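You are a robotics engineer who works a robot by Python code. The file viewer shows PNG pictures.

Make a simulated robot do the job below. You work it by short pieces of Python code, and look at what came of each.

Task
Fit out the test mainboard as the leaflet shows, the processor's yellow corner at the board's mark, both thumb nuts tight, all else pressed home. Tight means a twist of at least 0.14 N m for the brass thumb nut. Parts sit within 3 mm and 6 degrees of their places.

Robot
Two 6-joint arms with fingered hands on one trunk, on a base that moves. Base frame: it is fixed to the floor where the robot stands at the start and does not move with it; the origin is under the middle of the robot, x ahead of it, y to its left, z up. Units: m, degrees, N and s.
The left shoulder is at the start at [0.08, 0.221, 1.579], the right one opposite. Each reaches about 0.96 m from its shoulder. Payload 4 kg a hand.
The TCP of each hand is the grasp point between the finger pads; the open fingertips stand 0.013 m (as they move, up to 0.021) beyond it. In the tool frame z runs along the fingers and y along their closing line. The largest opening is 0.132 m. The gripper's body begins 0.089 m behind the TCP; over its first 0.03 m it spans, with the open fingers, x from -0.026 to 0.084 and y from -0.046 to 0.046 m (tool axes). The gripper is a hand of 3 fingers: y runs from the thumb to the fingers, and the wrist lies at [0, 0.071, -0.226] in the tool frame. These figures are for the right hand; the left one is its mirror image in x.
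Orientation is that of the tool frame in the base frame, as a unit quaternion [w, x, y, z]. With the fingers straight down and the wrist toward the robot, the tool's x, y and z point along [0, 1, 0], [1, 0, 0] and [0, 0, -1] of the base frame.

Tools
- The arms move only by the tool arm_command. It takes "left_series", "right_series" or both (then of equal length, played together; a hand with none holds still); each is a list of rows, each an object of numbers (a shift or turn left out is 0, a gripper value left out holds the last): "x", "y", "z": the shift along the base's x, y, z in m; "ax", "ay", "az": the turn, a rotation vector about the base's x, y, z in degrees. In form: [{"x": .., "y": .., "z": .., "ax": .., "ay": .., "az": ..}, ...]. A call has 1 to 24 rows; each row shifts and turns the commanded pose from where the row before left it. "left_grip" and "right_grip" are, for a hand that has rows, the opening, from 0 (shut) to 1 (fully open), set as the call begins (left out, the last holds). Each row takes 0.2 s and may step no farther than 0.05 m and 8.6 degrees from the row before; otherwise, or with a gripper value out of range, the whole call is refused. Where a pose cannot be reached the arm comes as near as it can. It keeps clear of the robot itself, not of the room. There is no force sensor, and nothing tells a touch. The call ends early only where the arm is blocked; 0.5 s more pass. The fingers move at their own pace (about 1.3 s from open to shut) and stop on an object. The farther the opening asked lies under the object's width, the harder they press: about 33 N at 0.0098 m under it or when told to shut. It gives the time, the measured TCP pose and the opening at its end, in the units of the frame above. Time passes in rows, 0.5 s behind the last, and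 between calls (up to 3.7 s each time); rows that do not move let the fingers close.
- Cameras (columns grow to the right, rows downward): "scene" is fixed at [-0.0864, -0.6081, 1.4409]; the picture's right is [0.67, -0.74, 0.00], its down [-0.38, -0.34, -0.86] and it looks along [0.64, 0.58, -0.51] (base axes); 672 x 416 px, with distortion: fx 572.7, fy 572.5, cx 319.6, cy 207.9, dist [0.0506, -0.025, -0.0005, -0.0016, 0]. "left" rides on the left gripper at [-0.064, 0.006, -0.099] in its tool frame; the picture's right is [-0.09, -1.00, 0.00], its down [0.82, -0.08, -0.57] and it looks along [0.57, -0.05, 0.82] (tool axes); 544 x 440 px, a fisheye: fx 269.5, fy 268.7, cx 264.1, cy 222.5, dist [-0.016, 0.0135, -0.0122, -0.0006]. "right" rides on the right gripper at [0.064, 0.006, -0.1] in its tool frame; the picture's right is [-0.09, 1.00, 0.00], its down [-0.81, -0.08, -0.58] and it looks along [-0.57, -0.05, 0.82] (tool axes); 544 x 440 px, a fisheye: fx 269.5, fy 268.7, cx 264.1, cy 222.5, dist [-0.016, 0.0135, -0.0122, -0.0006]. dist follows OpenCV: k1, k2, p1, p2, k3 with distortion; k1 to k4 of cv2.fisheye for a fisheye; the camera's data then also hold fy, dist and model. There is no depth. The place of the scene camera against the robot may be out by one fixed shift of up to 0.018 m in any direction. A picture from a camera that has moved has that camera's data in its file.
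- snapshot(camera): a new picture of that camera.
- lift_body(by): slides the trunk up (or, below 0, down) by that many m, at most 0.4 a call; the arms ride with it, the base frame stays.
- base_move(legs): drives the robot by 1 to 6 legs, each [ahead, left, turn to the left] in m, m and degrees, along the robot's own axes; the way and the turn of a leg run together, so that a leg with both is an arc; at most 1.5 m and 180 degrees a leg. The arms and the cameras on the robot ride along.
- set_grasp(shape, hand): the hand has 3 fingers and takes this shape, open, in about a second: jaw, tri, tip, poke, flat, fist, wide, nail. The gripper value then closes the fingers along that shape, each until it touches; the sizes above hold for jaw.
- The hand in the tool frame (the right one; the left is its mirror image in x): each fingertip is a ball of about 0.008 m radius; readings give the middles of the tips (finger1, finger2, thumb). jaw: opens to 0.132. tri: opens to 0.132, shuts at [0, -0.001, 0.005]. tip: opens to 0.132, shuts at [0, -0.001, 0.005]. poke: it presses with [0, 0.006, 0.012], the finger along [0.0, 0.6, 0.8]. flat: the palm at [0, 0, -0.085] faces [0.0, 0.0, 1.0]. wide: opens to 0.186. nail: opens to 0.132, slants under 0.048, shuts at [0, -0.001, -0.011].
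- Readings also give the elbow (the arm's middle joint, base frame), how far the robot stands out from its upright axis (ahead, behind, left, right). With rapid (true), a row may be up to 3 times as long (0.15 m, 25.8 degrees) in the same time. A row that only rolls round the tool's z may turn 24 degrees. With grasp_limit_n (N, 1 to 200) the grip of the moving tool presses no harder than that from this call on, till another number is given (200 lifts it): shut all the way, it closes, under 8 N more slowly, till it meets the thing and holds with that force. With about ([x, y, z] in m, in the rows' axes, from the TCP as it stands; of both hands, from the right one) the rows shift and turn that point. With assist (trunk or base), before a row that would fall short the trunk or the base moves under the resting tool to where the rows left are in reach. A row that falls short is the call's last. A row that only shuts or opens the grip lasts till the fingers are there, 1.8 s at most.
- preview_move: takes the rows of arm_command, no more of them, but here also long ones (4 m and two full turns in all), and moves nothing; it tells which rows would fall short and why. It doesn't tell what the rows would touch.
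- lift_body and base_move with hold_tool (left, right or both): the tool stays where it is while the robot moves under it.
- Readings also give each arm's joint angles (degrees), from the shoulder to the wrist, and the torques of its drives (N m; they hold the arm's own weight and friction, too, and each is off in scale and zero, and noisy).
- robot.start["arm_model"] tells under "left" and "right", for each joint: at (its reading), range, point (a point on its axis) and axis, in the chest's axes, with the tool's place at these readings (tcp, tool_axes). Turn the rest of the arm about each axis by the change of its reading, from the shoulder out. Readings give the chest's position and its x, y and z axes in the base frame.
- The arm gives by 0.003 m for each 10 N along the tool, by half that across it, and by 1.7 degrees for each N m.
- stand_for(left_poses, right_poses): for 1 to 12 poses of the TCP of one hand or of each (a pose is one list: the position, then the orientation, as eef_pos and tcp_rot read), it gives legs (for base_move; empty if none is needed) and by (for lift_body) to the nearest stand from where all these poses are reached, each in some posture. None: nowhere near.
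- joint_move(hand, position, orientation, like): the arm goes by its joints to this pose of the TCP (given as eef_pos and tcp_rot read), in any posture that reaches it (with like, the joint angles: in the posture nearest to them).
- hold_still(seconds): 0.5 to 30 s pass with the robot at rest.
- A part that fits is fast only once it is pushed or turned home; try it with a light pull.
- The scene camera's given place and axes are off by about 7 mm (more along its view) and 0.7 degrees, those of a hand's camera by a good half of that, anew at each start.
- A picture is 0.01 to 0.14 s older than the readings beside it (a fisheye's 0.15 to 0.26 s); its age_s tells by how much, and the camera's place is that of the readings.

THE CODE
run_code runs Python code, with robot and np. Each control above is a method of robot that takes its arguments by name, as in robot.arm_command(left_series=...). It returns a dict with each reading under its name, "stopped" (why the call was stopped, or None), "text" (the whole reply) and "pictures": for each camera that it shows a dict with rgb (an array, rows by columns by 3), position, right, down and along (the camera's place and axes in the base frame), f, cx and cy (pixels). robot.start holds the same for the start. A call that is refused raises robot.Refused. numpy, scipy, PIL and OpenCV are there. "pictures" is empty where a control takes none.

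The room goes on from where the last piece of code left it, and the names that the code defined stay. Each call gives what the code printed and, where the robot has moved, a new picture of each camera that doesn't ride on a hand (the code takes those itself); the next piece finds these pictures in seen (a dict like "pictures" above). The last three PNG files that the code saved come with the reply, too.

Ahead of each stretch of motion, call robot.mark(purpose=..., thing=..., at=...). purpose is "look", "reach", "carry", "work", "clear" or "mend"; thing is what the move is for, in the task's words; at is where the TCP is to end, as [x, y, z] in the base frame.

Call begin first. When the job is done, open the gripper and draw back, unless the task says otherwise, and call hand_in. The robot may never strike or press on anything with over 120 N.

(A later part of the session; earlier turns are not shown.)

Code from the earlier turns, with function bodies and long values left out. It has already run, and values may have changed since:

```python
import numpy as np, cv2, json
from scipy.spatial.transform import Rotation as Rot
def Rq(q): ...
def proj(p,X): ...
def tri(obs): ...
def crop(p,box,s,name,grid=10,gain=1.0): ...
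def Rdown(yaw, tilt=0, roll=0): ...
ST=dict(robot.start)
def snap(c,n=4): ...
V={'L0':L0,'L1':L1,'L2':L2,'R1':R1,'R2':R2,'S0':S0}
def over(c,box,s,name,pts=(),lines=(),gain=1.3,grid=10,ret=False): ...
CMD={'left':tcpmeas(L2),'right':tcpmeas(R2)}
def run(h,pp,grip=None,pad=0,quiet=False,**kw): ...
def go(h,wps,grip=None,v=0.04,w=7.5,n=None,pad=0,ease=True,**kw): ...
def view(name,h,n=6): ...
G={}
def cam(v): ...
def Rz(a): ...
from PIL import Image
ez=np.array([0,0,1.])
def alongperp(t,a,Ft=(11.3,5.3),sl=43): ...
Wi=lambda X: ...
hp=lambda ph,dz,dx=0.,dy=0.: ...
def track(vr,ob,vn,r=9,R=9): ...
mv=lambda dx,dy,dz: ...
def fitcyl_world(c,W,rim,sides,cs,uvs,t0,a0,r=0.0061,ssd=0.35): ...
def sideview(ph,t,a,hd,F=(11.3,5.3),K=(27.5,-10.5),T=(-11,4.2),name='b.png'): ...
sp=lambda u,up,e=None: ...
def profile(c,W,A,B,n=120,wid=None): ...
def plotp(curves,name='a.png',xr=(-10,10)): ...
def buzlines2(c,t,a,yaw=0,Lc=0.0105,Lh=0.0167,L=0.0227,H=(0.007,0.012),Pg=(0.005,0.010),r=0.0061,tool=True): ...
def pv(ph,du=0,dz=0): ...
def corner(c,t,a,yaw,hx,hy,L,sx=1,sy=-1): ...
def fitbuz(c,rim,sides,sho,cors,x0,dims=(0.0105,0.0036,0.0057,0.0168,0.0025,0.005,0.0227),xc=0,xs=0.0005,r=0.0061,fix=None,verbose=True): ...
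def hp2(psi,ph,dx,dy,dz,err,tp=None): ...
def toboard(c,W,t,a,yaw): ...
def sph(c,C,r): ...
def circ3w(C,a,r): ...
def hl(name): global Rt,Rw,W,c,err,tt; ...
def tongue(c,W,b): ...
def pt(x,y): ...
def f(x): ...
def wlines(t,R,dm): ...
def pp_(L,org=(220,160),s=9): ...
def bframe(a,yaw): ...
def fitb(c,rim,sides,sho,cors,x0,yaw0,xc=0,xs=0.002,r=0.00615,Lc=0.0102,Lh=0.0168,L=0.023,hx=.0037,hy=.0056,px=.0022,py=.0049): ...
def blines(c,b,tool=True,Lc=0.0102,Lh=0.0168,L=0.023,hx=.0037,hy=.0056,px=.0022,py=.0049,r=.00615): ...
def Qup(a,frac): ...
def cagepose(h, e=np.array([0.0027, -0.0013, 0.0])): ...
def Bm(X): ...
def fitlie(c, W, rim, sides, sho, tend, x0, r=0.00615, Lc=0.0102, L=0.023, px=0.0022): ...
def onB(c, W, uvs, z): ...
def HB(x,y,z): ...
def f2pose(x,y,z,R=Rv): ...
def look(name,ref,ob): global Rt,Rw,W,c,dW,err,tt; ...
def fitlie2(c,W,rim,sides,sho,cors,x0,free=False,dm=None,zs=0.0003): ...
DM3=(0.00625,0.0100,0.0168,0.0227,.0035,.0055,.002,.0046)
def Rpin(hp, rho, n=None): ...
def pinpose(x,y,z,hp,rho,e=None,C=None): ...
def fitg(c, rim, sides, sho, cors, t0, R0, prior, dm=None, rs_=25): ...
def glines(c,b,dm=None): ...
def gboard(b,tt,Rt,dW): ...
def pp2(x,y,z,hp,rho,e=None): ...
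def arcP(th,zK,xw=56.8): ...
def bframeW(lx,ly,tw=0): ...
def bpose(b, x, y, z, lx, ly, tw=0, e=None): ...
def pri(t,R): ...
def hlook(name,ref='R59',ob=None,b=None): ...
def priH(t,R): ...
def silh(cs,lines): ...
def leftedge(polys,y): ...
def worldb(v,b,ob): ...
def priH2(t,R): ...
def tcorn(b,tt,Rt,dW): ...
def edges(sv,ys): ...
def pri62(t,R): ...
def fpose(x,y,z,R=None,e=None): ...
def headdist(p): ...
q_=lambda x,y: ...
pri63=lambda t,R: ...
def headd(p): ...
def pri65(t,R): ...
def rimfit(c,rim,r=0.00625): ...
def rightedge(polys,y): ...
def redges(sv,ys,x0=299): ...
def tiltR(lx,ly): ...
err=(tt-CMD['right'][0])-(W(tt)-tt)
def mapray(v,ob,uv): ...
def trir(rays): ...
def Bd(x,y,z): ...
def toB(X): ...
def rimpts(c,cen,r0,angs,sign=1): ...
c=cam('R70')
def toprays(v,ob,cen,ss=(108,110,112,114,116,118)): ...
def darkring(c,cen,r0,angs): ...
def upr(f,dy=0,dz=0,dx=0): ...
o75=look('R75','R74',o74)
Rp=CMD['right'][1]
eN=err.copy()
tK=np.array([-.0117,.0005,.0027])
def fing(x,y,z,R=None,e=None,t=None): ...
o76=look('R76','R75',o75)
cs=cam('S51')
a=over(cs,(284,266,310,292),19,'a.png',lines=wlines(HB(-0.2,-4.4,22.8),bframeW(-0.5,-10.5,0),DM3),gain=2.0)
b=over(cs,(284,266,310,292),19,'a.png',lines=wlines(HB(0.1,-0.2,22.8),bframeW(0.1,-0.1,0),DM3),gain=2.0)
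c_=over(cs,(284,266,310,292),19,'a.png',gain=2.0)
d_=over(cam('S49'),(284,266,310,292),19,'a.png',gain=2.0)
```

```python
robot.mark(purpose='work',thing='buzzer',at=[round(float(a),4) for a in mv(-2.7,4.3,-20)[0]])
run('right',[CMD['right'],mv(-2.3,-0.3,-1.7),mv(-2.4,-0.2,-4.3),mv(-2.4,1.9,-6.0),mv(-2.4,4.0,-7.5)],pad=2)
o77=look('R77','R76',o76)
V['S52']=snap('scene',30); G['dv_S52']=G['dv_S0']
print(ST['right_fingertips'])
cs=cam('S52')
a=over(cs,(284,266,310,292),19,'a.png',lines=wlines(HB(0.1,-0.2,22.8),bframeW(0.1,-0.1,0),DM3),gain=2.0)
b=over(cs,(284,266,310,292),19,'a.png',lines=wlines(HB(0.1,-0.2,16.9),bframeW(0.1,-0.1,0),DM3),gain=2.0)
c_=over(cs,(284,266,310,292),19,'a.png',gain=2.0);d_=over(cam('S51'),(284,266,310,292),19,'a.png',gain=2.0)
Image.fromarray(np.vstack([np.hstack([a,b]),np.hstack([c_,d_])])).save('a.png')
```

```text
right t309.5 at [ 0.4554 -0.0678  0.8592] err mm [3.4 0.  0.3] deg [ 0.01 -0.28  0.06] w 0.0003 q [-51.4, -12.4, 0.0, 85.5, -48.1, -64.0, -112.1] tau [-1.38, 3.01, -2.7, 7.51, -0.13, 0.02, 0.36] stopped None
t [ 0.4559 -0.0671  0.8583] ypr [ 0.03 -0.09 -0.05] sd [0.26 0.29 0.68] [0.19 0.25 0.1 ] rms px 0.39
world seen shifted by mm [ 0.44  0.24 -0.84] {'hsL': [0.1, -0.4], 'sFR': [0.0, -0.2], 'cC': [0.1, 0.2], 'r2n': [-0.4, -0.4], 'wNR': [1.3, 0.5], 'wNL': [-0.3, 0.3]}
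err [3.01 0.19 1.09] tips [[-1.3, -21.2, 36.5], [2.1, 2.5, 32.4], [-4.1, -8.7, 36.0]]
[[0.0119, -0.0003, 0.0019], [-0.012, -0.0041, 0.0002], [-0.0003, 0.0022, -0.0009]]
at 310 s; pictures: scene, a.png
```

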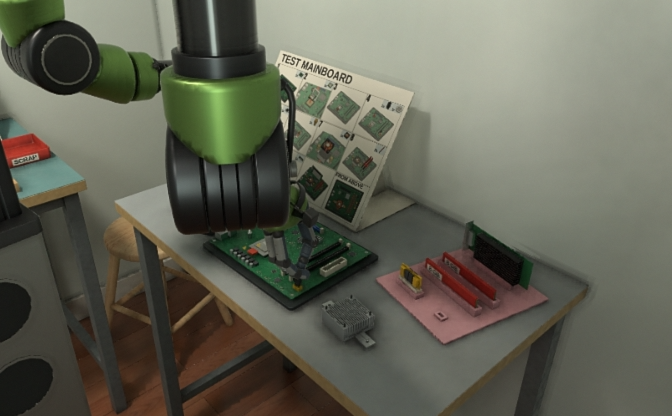

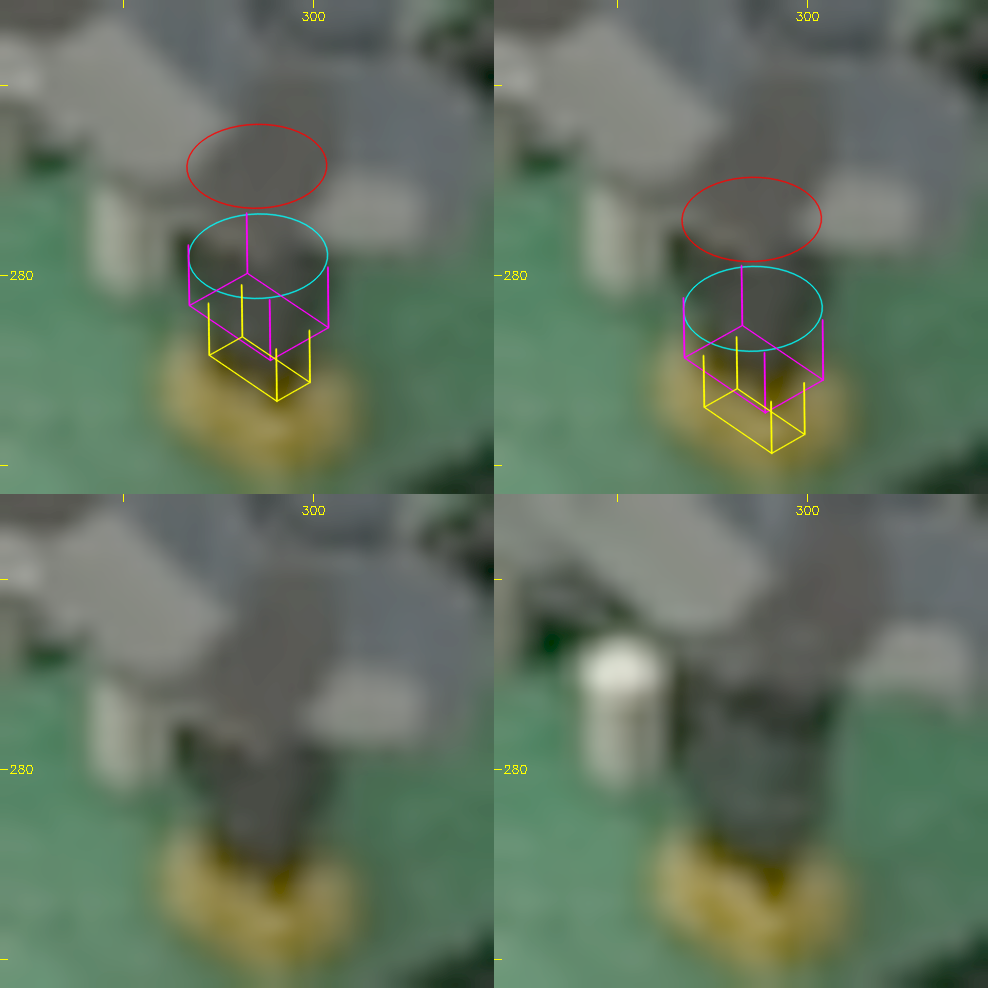

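```python
run('right',[CMD['right'],mv(-2.5,-0.3,-0.7),mv(-4.2,-0.6,-3.0)],pad=2)
o78=look('R78','R76',o76)
V['S53']=snap('scene',30); G['dv_S53']=G['dv_S0']
print(ST['right_fingertips'])
def sc4(v,vp,z1=22.8,z2=16.9):
    cs=cam(v)
    a=over(cs,(284,266,310,292),19,'a.png',lines=wlines(HB(0.1,-0.2,z1),bframeW(0.1,-0.1,0),DM3),gain=2.0)
    b=over(cs,(284,266,310,292),19,'a.png',lines=wlines(HB(0.1,-0.2,z2),bframeW(0.1,-0.1,0),DM3),gain=2.0)
    c_=over(cs,(284,266,310,292),19,'a.png',gain=2.0);d_=over(cam(vp),(284,266,310,292),19,'a.png',gain=2.0)
    Image.fromarray(np.vstack([np.hstack([a,b]),np.hstack([c_,d_])])).save('a.png')
sc4('S53','S52')
```

```text
right t310.4 at [ 0.4515 -0.0681  0.8567] err mm [ 3.7 -0.   0.8] deg [ 0.27 -0.21 -0.02] w 0.0003 q [-52.0, -12.6, 0.0, 85.3, -48.3, -64.1, -111.2] tau [-1.27, 1.19, -2.67, 5.89, 0.17, -0.09, 0.3] stopped None
t [ 0.4513 -0.0686  0.856 ] ypr [0.02 0.12 0.02] sd [0.23 0.27 0.53] [0.18 0.22 0.1 ] rms px 1.15
world seen shifted by mm [ 0.02 -0.46 -0.69] {'hsL': [0.0, -0.1], 'sFR': [-0.0, -0.4], 'cC': [0.1, 0.1], 'r1n': [0.2, -4.8], 'r2n': [-0.6, -0.0], 'wNR': [1.0, 0.8], 'wNL': [-0.8, 0.5]}
err [3.5  0.42 1.45] tips [[-5.0, -21.5, 33.8], [2.1, 2.4, 31.4], [-8.1, -8.6, 33.2]]
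[[0.0119, -0.0003, 0.0019], [-0.0118, -0.0079, -0.0012], [-0.0008, 0.0025, -0.0009]]
at 311 s; pictures: scene, a.png
```

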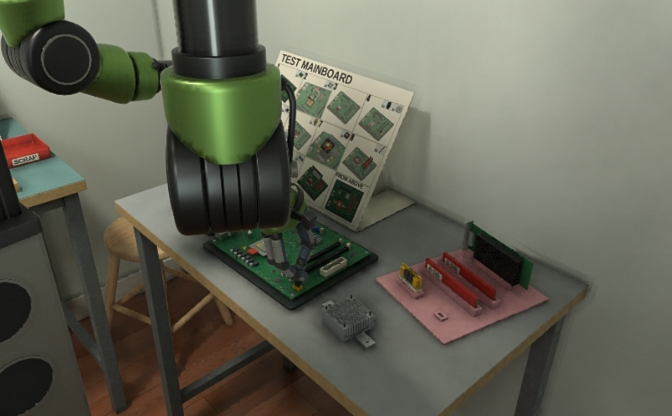

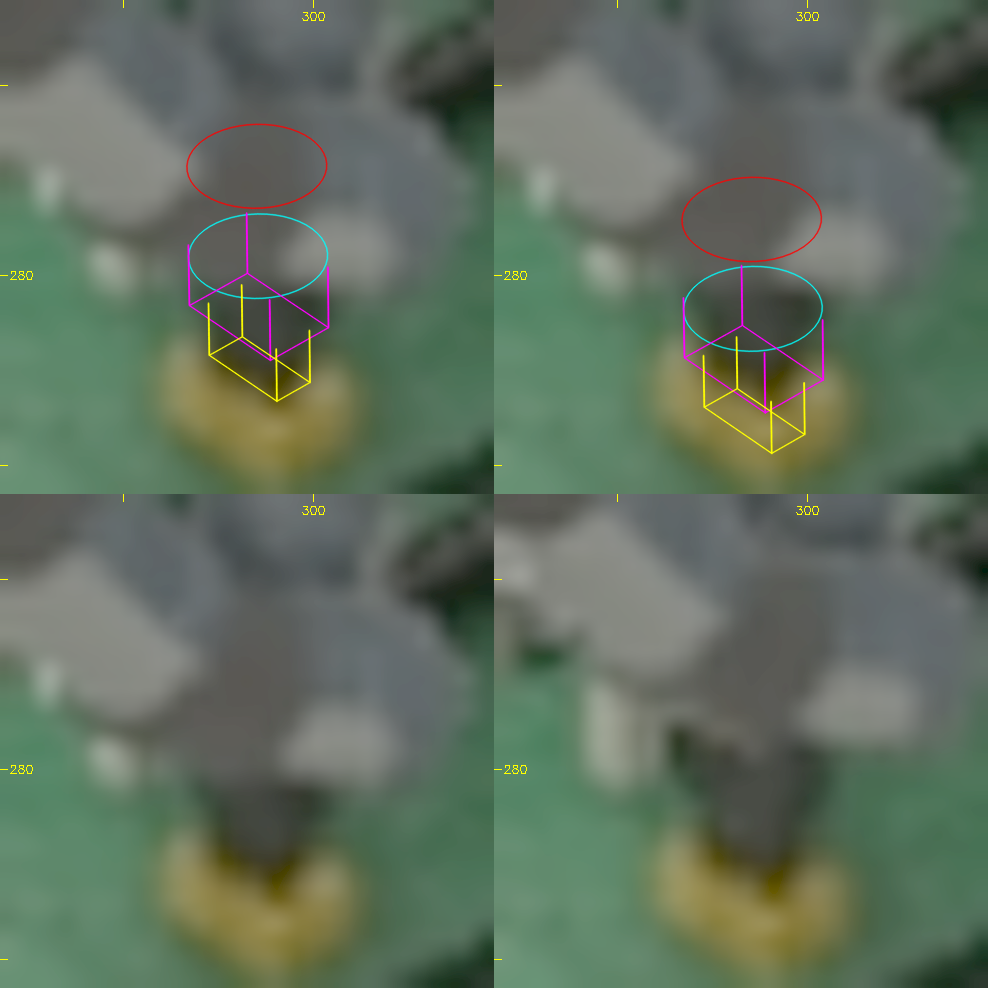

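```python
run('right',[CMD['right'],mv(-1.8,-0.4,0),mv(-3.6,-0.8,0)],pad=2)
o79=look('R79','R76',{k:v for k,v in o76.items() if k!='r1n'})
V['S54']=snap('scene',30); G['dv_S54']=G['dv_S0']
print(ST['right_fingertips'])
sc4('S54','S53')
crop(c,(205,150,315,280),7,'b.png',gain=2.2)
```

```text
right t311.4 at [ 0.4468 -0.0685  0.8575] err mm [2.7 0.1 1.6] deg [ 0.17 -0.28  0.07] w 0.0003 q [-52.6, -13.0, 0.0, 85.7, -48.3, -64.5, -110.8] tau [-0.64, 2.16, -1.76, 6.09, 0.25, -0.17, 0.34] stopped None
t [ 0.4458 -0.0686  0.8557] ypr [ 0.06  0.08 -0.03] sd [0.27 0.29 0.7 ] [0.19 0.26 0.12] rms px 0.41
world seen shifted by mm [-0.89 -0.24 -1.01] {'hsL': [0.1, -0.2], 'sFR': [-0.1, -0.5], 'cC': [0.3, 0.2], 'r2n': [-0.5, -0.5], 'wNR': [1.2, 0.8], 'wNL': [-0.3, 0.3]}
err [3.5  0.53 1.86] tips [[-8.2, -22.1, 33.9], [-1.5, 1.7, 31.8], [-11.7, -9.3, 33.6]]
[[0.0117, -0.0007, 0.0022], [-0.0118, -0.0079, -0.0012], [-0.0008, 0.0025, -0.0009]]
at 311 s; pictures: scene, a.png, b.png
```

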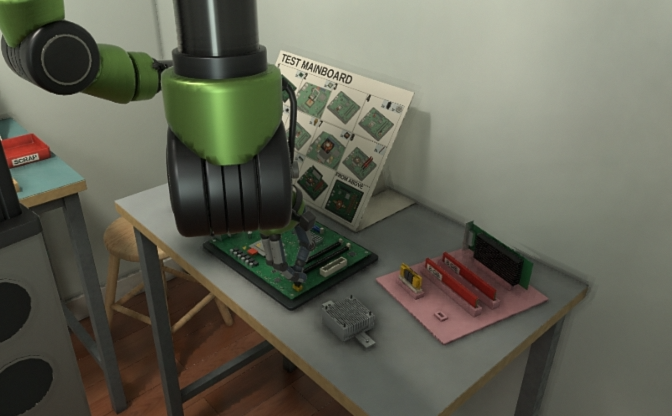

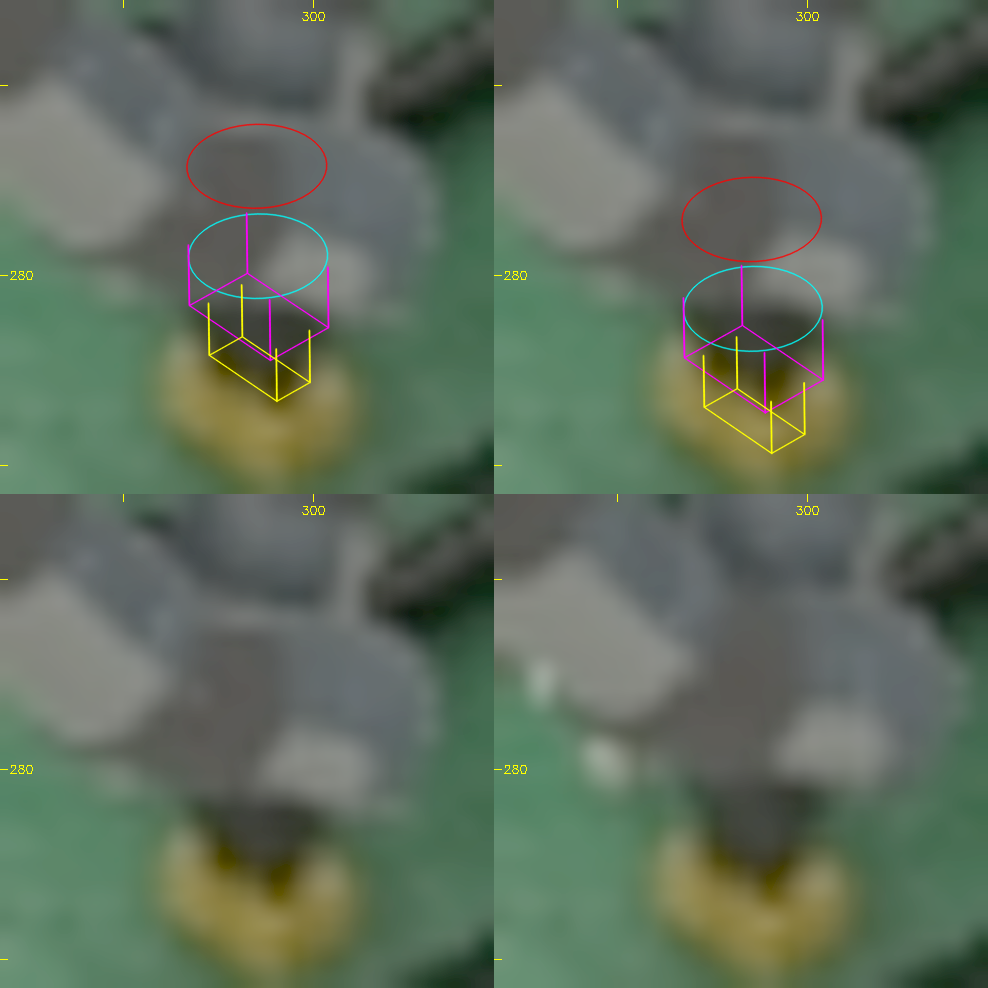

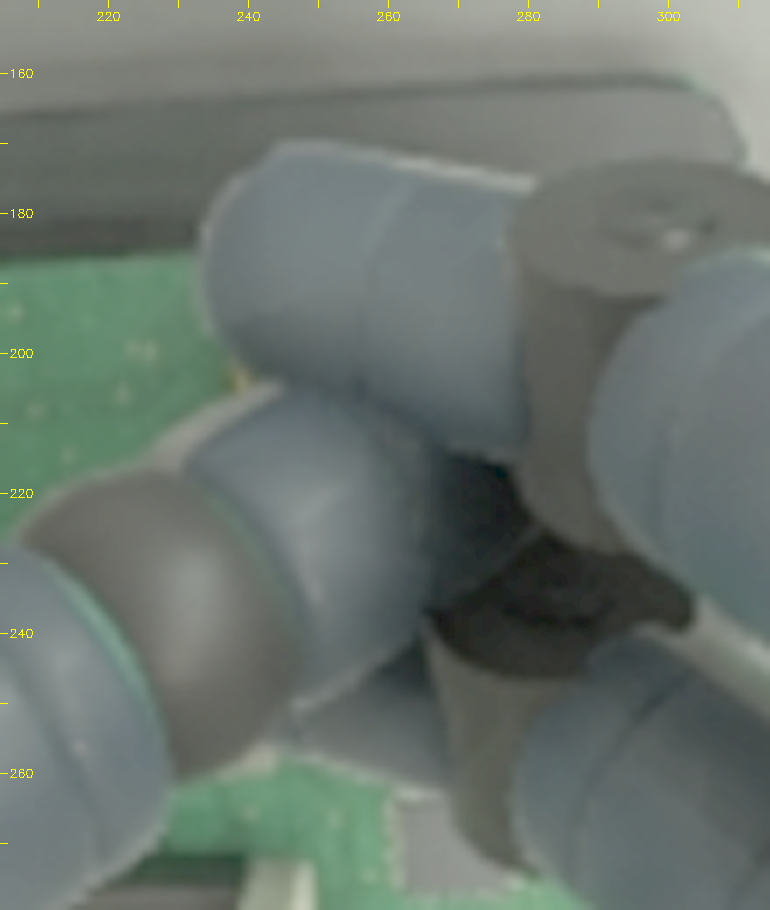

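```python
run('right',[CMD['right'],mv(-0.8,-0.1,-2.0),mv(-1.6,-0.3,-4.0)],pad=2)
ob76={k:v for k,v in o76.items() if k!='r1n'}
o80=look('R80','R76',ob76)
V['S55']=snap('scene',30); G['dv_S55']=G['dv_S0']
print(ST['right_fingertips'])
sc4('S55','S54')
crop(c,(205,150,315,280),7,'b.png',gain=2.2)
```

```text
right t312.7 at [ 0.446  -0.0691  0.853 ] err mm [ 3.5 -0.3  1.1] deg [ 0.26 -0.35  0.16] w 0.0003 q [-52.9, -13.0, 0.0, 85.0, -48.6, -64.2, -110.0] tau [-0.82, 1.27, -2.83, 4.65, 0.12, -0.36, 0.26] stopped None
t [ 0.4457 -0.0695  0.8525] ypr [-0.01  0.   -0.08] sd [0.28 0.31 0.78] [0.21 0.27 0.13] rms px 0.45
world seen shifted by mm [-0.06 -0.69 -0.91] {'hsL': [0.1, -0.2], 'sFR': [-0.1, -0.7], 'cC': [0.3, 0.2], 'r2n': [-0.6, -0.6], 'wNR': [1.2, 0.6], 'wNL': [-0.4, 0.5]}
err [3.35 0.67 2.38] tips [[-9.9, -22.2, 30.5], [-2.8, 2.0, 29.3], [-13.7, -9.2, 31.6]]
[[0.0117, -0.0007, 0.0022], [-0.012, -0.0084, -0.0022], [-0.0007, 0.0026, -0.0024]]
at 313 s; pictures: scene, a.png, b.png
```

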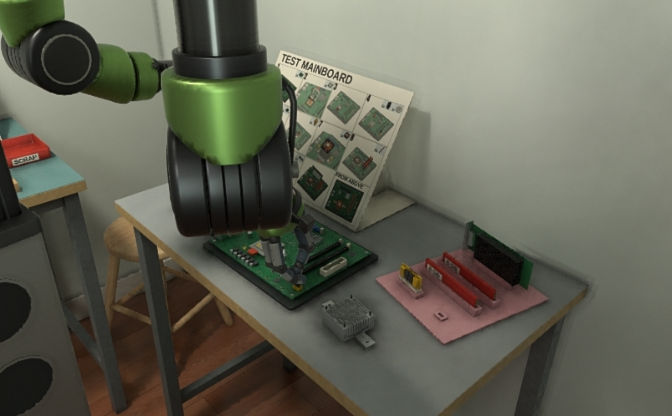

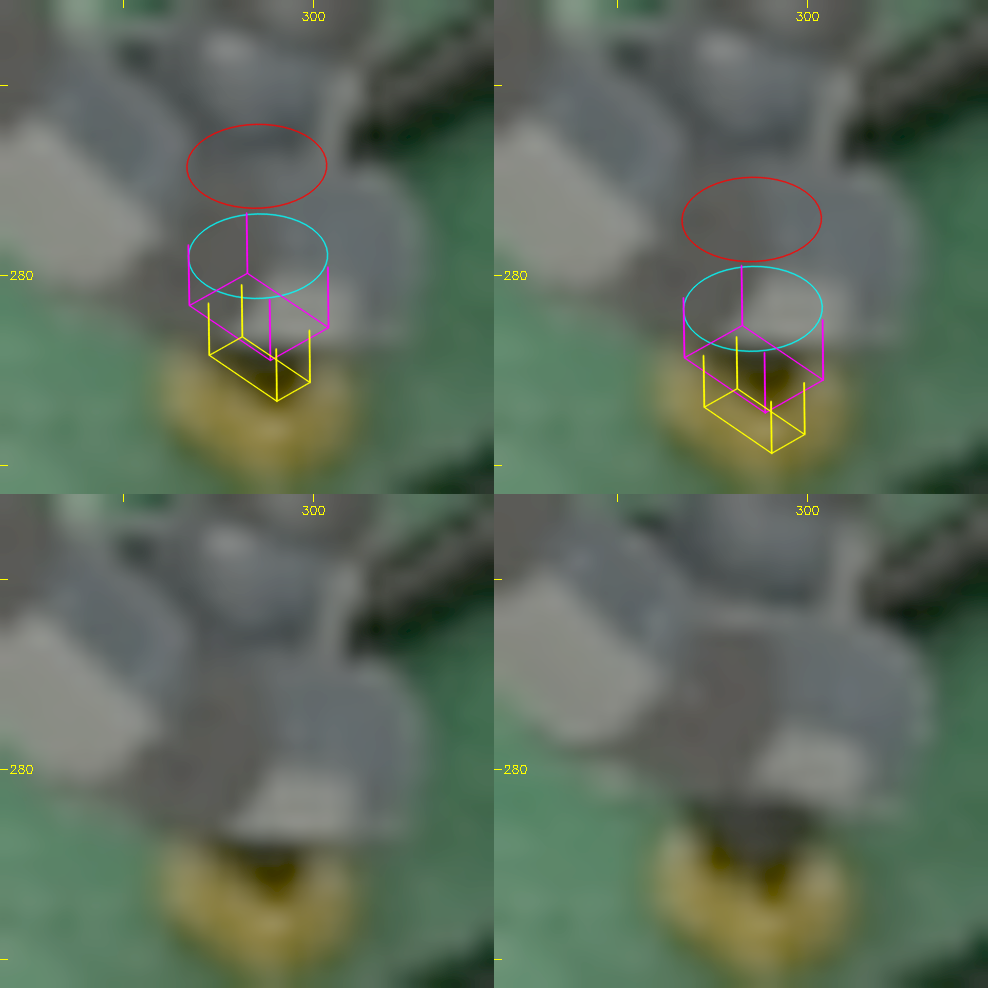

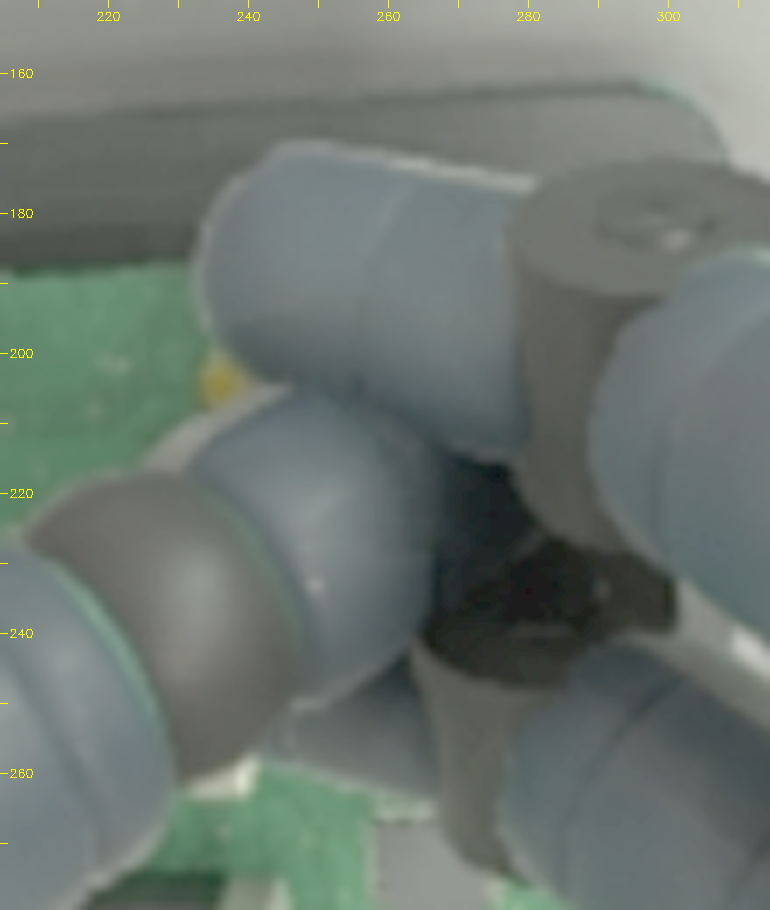

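```python
run('right',[CMD['right'],mv(0.2,-0.1,-2.5),mv(0.2,-0.3,-5.0)],pad=2)
o81=look('R81','R76',ob76)
V['S56']=snap('scene',30); G['dv_S56']=G['dv_S0']
print(ST['right_fingertips'])
sc4('S56','S55')
crop(c,(205,150,315,280),7,'b.png',gain=2.2)
```

```text
right t313.9 at [ 0.4466 -0.0685  0.8498] err mm [3.9 0.6 2.9] deg [ 0.34 -0.46  0.01] w 0.0003 q [-52.7, -12.7, 0.0, 84.0, -48.9, -63.6, -109.4] tau [-0.32, 1.72, -2.48, 4.45, 0.46, 0.09, 0.24] stopped None
t [ 0.4481 -0.0687  0.8481] ypr [ 0.12 -0.06 -0.02] sd [0.25 0.34 0.82] [0.19 0.27 0.1 ] rms px 0.42
world seen shifted by mm [ 0.99 -0.61 -1.1 ] {'hsL': [0.1, -0.5], 'sFR': [0.1, -0.2], 'cC': [0.0, 0.2], 'r2n': [-0.2, -0.6], 'wNR': [1.2, 0.7], 'wNL': [-0.4, 0.5]}
err [3.43 1.61 3.42] tips [[-9.7, -21.6, 26.5], [-0.9, 3.4, 26.2], [-14.7, -9.8, 27.7]]
[[0.0117, -0.0007, 0.0022], [-0.0125, -0.0102, -0.0031], [0.0005, 0.0038, -0.0022]]
at 314 s; pictures: scene, a.png, b.png
```

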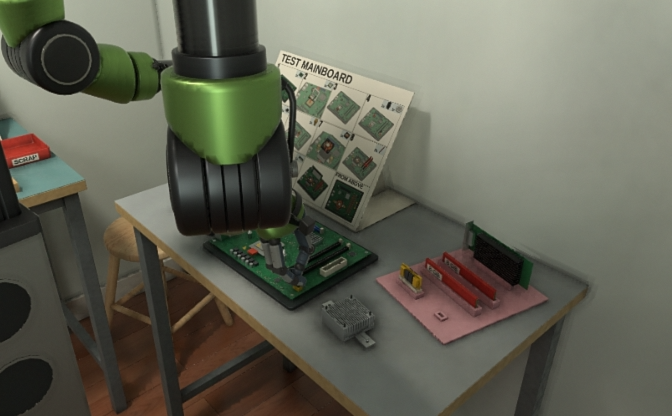

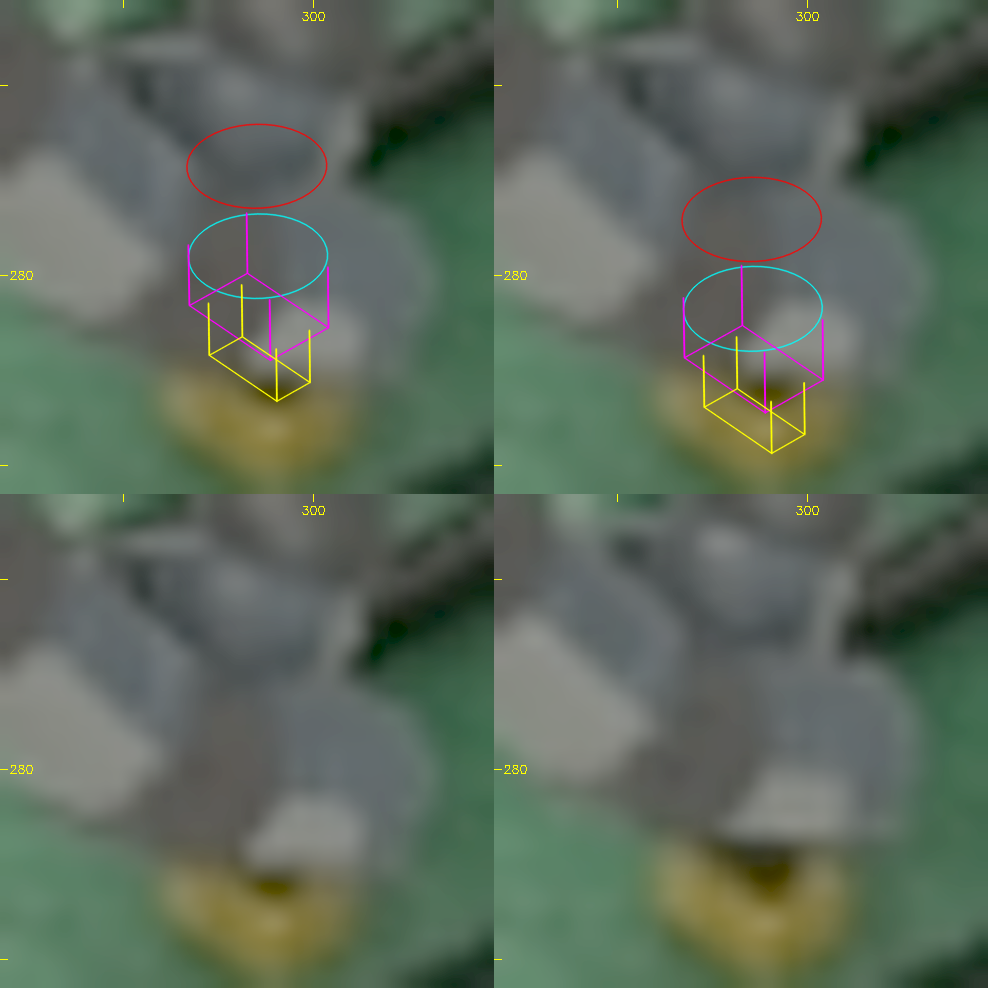

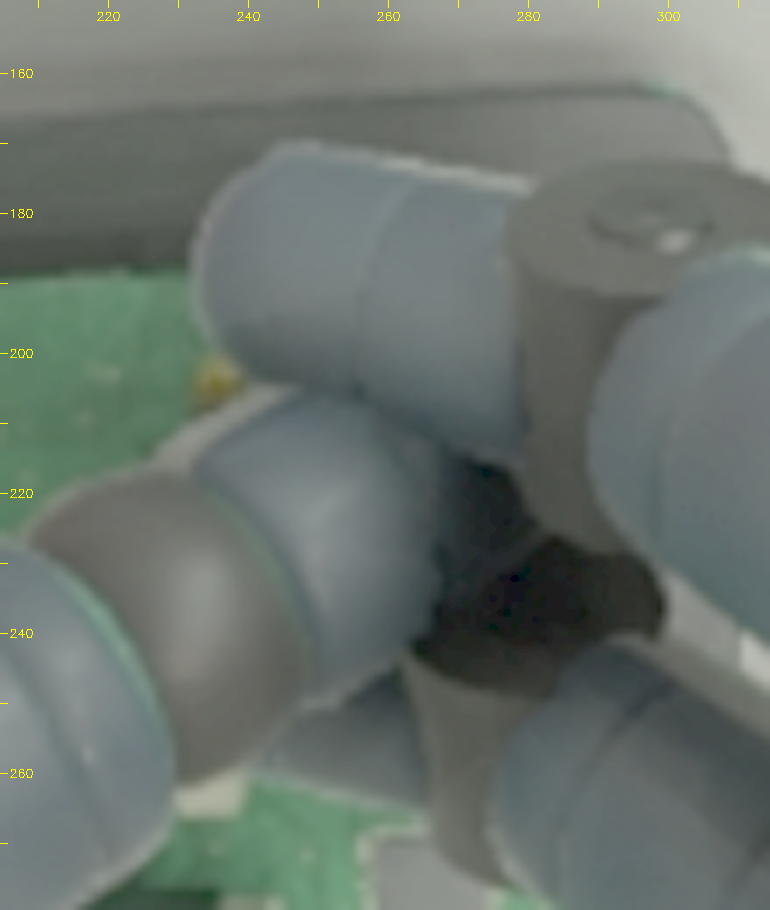

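```python
run('right',[CMD['right'],mv(-0.3,-0.3,-2.3),mv(-0.6,-0.6,-4.5)],pad=2)
o82=look('R82','R76',ob76)
print(ST['right_fingertips'])
```

```text
right t314.7 at [ 0.445  -0.0688  0.8477] err mm [3.  0.8 5.3] deg [ 0.5  -0.61  0.12] w 0.0003 q [-52.9, -12.7, 0.0, 83.6, -49.1, -63.2, -108.8] tau [0.16, 0.59, -2.7, 1.98, 0.63, 0.31, 0.5] stopped None
t [ 0.4454 -0.0696  0.8468] ypr [0.12 0.01 0.13] sd [0.22 0.29 0.71] [0.18 0.25 0.1 ] rms px 0.37
world seen shifted by mm [ 0.07 -0.79 -0.86] {'hsL': [-0.0, -0.3], 'sFR': [0.0, -0.4], 'cC': [0.0, 0.1], 'r2n': [-0.1, -0.5], 'wNR': [0.9, 0.9], 'wNL': [-0.4, 0.4]}
err [3.2  1.62 6.1 ] tips [[-10.6, -22.2, 24.6], [0.1, 3.1, 26.1], [-15.5, -10.4, 25.9]]
[[0.0117, -0.0007, 0.0022], [-0.0124, -0.0121, -0.0046], [0.0005, 0.0038, -0.0022]]
at 315 s; pictures: scene
```

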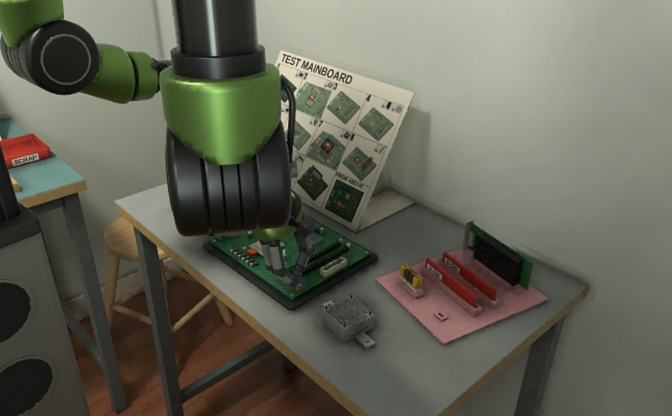

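```python
HC=(np.array(G['hsL'])+np.array(G['hsR']))/2;print(HC,G['hsL'],G['hsR'],G['studR'],G['studL'])
res=[]
for k in V:
    if k[0]!='R': continue
    c_=cam(k);X=HC+ez*0.02;d=X-c_['position']
    if d@c_['along']<=0: continue
    uv=proj(c_,X[None])[0]
    if 40<uv[0]<500 and 30<uv[1]<410: res.append((int(np.linalg.norm(d)*1e3),k,uv.round().tolist(),(c_['position']-X).round(2).tolist()))
for r in sorted(res): print(r)
```

```text
[ 0.45713821 -0.17115166  0.80832005] [ 0.47064726 -0.12060159  0.80755366] [ 0.44362916 -0.22170173  0.80908645] [0.50317588 0.01867919 0.84065588] [0.51243877 0.1230827  0.83972815]
(151, 'R55', [47.0, 184.0], [-0.02, 0.1, 0.11])
(151, 'R57', [71.0, 105.0], [0.04, 0.08, 0.13])
(152, 'R54', [48.0, 188.0], [-0.02, 0.1, 0.11])
(156, 'R53', [58.0, 181.0], [-0.02, 0.1, 0.12])
(157, 'R56', [56.0, 180.0], [-0.02, 0.1, 0.12])
(160, 'R61', [51.0, 192.0], [0.02, 0.09, 0.13])
(162, 'R58', [87.0, 97.0], [0.05, 0.07, 0.14])
(163, 'R60', [56.0, 196.0], [0.02, 0.09, 0.13])
(164, 'R62', [58.0, 196.0], [0.02, 0.09, 0.14])
(167, 'R59', [59.0, 181.0], [0.02, 0.09, 0.14])
(174, 'R41', [81.0, 187.0], [-0.06, 0.12, 0.11])
(175, 'R40', [81.0, 189.0], [-0.06, 0.12, 0.11])
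(175, 'R43', [82.0, 190.0], [-0.07, 0.12, 0.11])
(177, 'R18', [85.0, 229.0], [-0.06, 0.12, 0.11])
(177, 'R19', [85.0, 229.0], [-0.06, 0.12, 0.11])
(177, 'R32', [96.0, 221.0], [-0.06, 0.13, 0.1])
(177, 'R39', [85.0, 185.0], [-0.06, 0.12, 0.11])
(177, 'R42', [85.0, 186.0], [-0.07, 0.12, 0.11])
(178, 'R17', [84.0, 230.0], [-0.06, 0.12, 0.11])
(178, 'R33', [99.0, 221.0], [-0.06, 0.13, 0.1])
(178, 'R44', [95.0, 186.0], [-0.07, 0.12, 0.11])
(179, 'R20', [101.0, 216.0], [-0.06, 0.13, 0.11])
(179, 'R21', [101.0, 216.0], [-0.06, 0.13, 0.11])
(179, 'R22', [101.0, 216.0], [-0.06, 0.13, 0.11])
(179, 'R23', [101.0, 216.0], [-0.06, 0.13, 0.11])
(179, 'R9', [85.0, 226.0], [-0.06, 0.12, 0.11])
(181, 'R8', [88.0, 224.0], [-0.06, 0.12, 0.12])
(182, 'R15', [86.0, 224.0], [-0.06, 0.13, 0.12])
(182, 'R34', [110.0, 211.0], [-0.06, 0.14, 0.1])
(186, 'R13', [85.0, 219.0], [-0.06, 0.13, 0.12])
(186, 'R31', [111.0, 207.0], [-0.06, 0.14, 0.11])
(187, 'R12', [88.0, 218.0], [-0.06, 0.13, 0.12])
(189, 'R7', [94.0, 214.0], [-0.06, 0.12, 0.13])
(190, 'R10', [96.0, 210.0], [-0.06, 0.12, 0.13])
(190, 'R14', [99.0, 212.0], [-0.06, 0.12, 0.13])
(191, 'R16', [100.0, 210.0], [-0.06, 0.12, 0.13])
(195, 'R11', [97.0, 210.0], [-0.06, 0.13, 0.14])
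(209, 'R24', [140.0, 225.0], [-0.09, 0.13, 0.14])
(215, 'R25', [84.0, 49.0], [-0.02, 0.18, 0.12])
(215, 'R26', [84.0, 49.0], [-0.02, 0.18, 0.12])
(232, 'R35', [51.0, 136.0], [-0.02, 0.2, 0.12])
(257, 'R1', [370.0, 88.0], [-0.12, -0.06, 0.22])
at 315 s; pictures: none, as the robot has not moved
```

```python
crop(cam('R1'),(310,30,440,150),8,'a.png',gain=1.3)
crop(cam('R24'),(70,160,210,290),7,'b.png',gain=1.3)
crop(cam('S56'),(315,288,385,355),14,'c.png',gain=1.3)
```

```text
at 315 s; pictures: a.png, b.png, c.png
```

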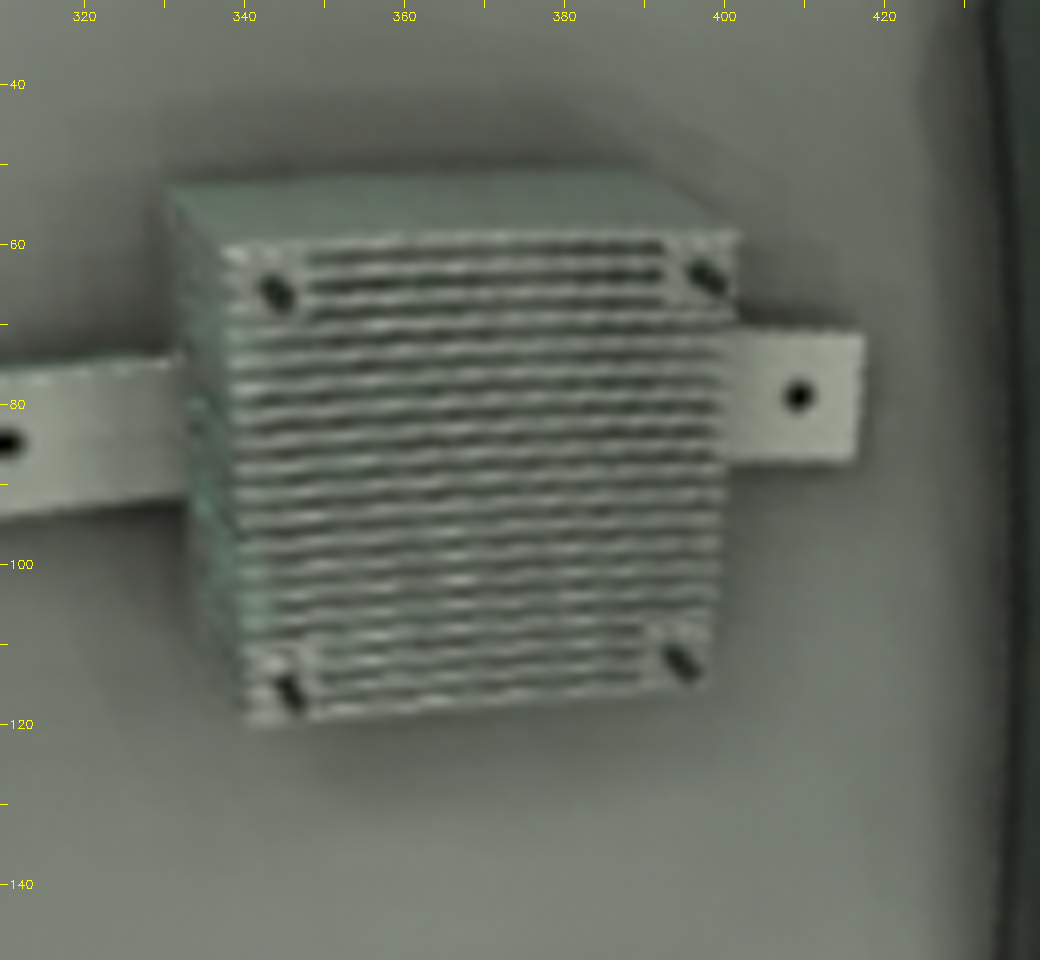

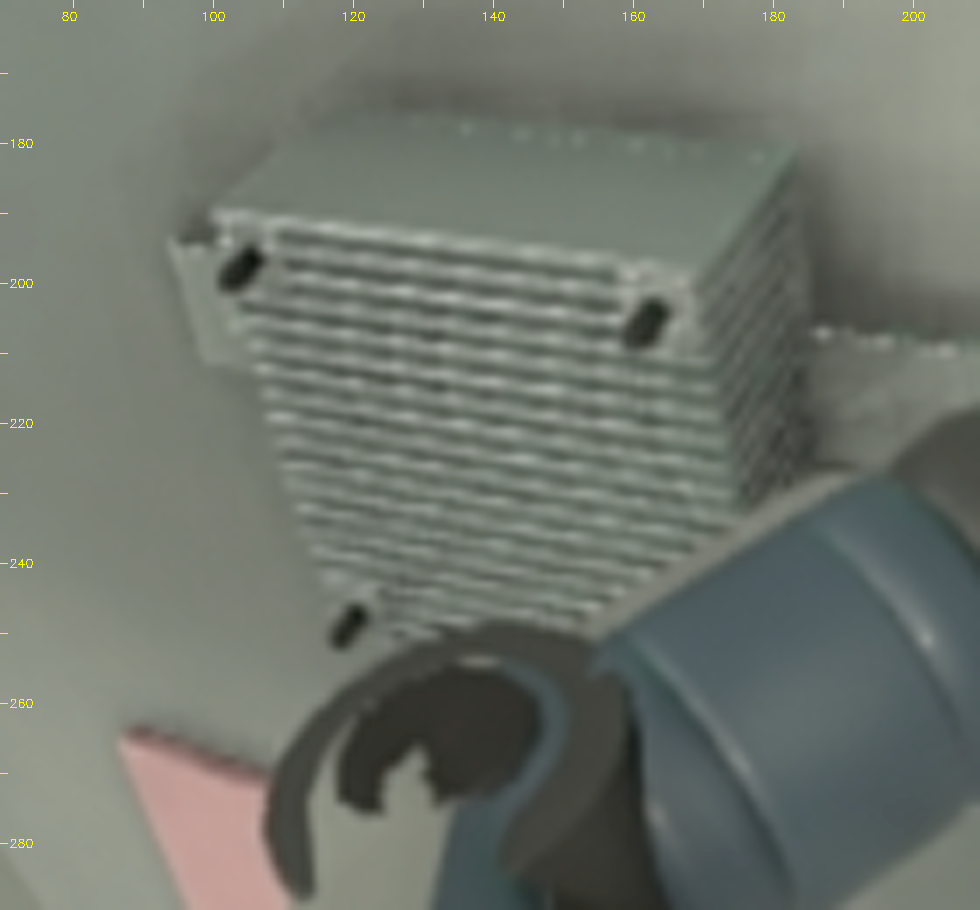

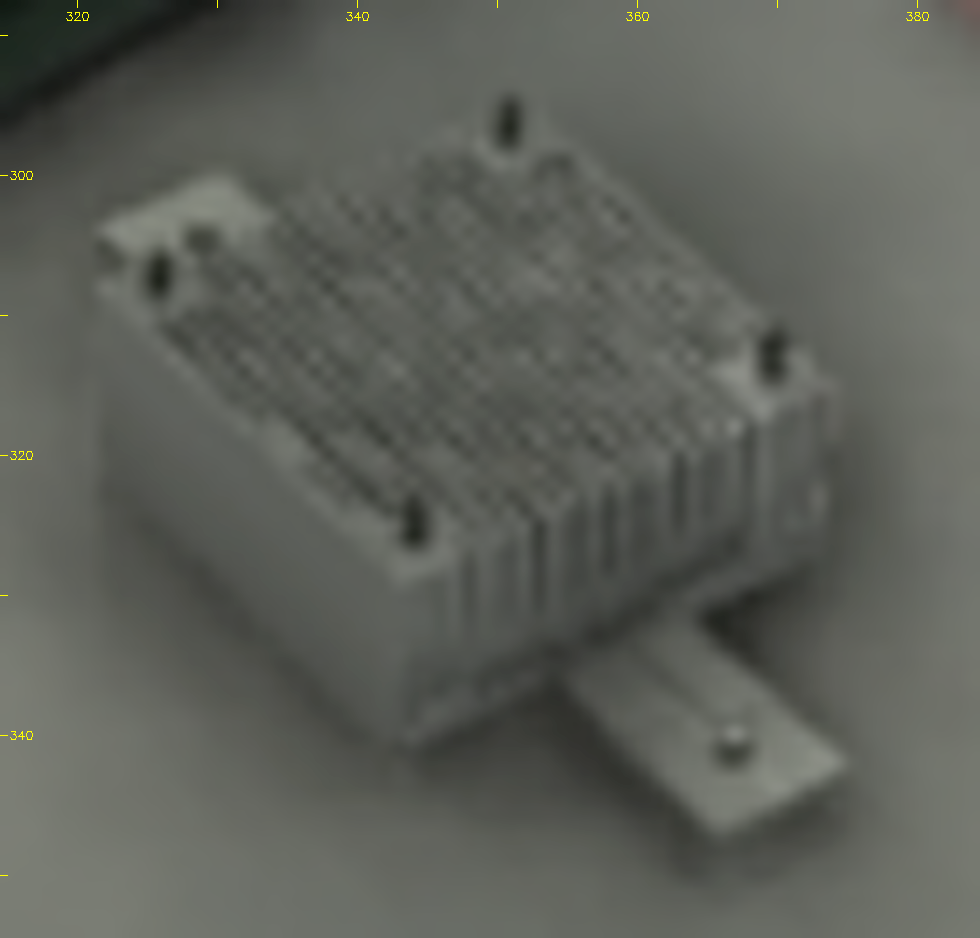

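```python
a1=dict(tNR=(222,246),tNL=(738,231),tFL=(708,686),tFR=(246,724),bNR=(165,186),pNR=(282,300),pNL=(716,284),pFL=(688,672),pFR=(294,704),hL=(798,395),tabLN=(865,334),tabLF=(855,460))
a24=dict(tNR=(212,210),tNL=(695,276),bNL=(798,148),pNR=(230,281),pNL=(636,336),pFR=(340,638),tabRN=(170,242))
aS=dict(tNR=(405,580),tNL=(100,288),tFR=(838,385),bNR=(408,748),pNR=(414,502),pNL=(159,258),pFL=(509,100),pFR=(772,335),hL=(202,240),hR=(733,745),tabRN=(722,835),tabRF=(848,762),tabLN=(97,232),tabLF=(222,175))
u1={k:pp_([v],(310,30),8)[0] for k,v in a1.items()};u24={k:pp_([v],(70,160),7)[0] for k,v in a24.items()};uS={k:pp_([v],(315,288),14)[0] for k,v in aS.items()}
HY=75.05
def toH(X): return (Rz(-(HY-90))@(np.array(X)-np.r_[HC[:2],0.801]))*1e3
for k in set(u1)|set(u24)|set(uS):
    ob=[(cam(v),u[k]) for v,u in(('R1',u1),('R24',u24),('S56',uS)) if k in u]
    if len(ob)>1:
        X,r=tri(ob);print(k,X.round(4),toH(X).round(1),r)
```

```text
tFR [ 0.4796 -0.2078  0.8297] [ 31.1 -29.6  28.7] [0.1, 0.1]
hL [ 0.4701 -0.121   0.8082] [-0.4 51.8  7.2] [0.2, 0.2]
pNL [ 0.4397 -0.1405  0.8351] [-24.8  25.1  34.1] [0.3, 0.4, 0.2]
tabRN [ 0.4337 -0.2282  0.8071] [ -7.9 -61.2   6.1] [0.2, 0.2]
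tNR [ 0.4213 -0.1925  0.83  ] [-29.1 -29.9  29. ] [0.3, 0.3, 0.2]
bNR [ 0.421  -0.1931  0.8062] [-29.3 -30.6   5.2] [0.6, 0.6]
tabLN [ 0.4655 -0.1081  0.8051] [-8.2 63.1  4.1] [0.1, 0.1]
pFR [ 0.4756 -0.2015  0.8353] [ 25.7 -24.6  34.3] [0.7, 0.3, 0.5]
tNL [ 0.4362 -0.1347  0.8302] [-29.6  29.8  29.2] [0.2, 0.8, 0.6]
pNR [ 0.4273 -0.189   0.8351] [-24.2 -24.9  34.1] [0.5, 0.4, 0.4]
pFL [ 0.4859 -0.1544  0.8382] [23.4 23.6 37.2] [0.1, 0.1]
tabLF [ 0.483 -0.113  0.806] [ 9.9 62.9  5. ] [0.1, 0.1]
at 315 s; pictures: none, as the robot has not moved
```

```python
robot.mark(purpose='clear',thing='buzzer',at=[round(float(a),4) for a in mv(10,-2,30)[0]])
run('right',[CMD['right'],mv(3,0,9),mv(8,-1,21),mv(10,-4,32)])
Rh=Rdown(HY+90)
preH=(np.r_[HC[:2],0.866]-np.array([0.0028,-0.0005,0]),Rh)
robot.mark(purpose='reach',thing='heat sink',at=[round(float(a),4) for a in np.r_[HC[:2],0.825]])
p,R=CMD['right']
go('right',[(p+[0,-0.03,0.012],Rot.from_rotvec(0.35*Rot.from_matrix(Rh@R.T).as_rotvec()).as_matrix()@R),(preH[0]+[0,0.01,0.012],Rh),preH],grip=0.086,v=0.03,pad=2)
view('R83','right');c=cam('R83')
V['S57']=snap('scene',30); G['dv_S57']=G['dv_S0']
sc4('S57','S51')
Image.fromarray(cv2.resize(c['rgb'],None,fx=2,fy=2,interpolation=cv2.INTER_CUBIC)).save('b.png')
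```

```text
right t315.9 at [ 0.4553 -0.0755  0.8743] err mm [ 3.6 -1.1 -0.1] deg [-0.06 -0.03  0.03] w 0.0003 q [-50.3, -14.1, 0.0, 89.6, -47.1, -64.9, -114.9] tau [-1.56, 2.53, -2.83, 8.72, -0.72, -0.24, 0.37] stopped None
right t317.4 at [ 0.4584 -0.1704  0.8644] err mm [ 4.1  0.3 -1.6] deg [ 0.2   0.3  -0.26] w 0.0859 q [-20.2, -24.2, 0.0, 97.5, -32.1, -43.8, -127.1] tau [-1.65, 1.14, -2.28, 8.32, -0.28, 0.49, 0.37] stopped None
at 317 s; pictures: scene, a.png, b.png
```

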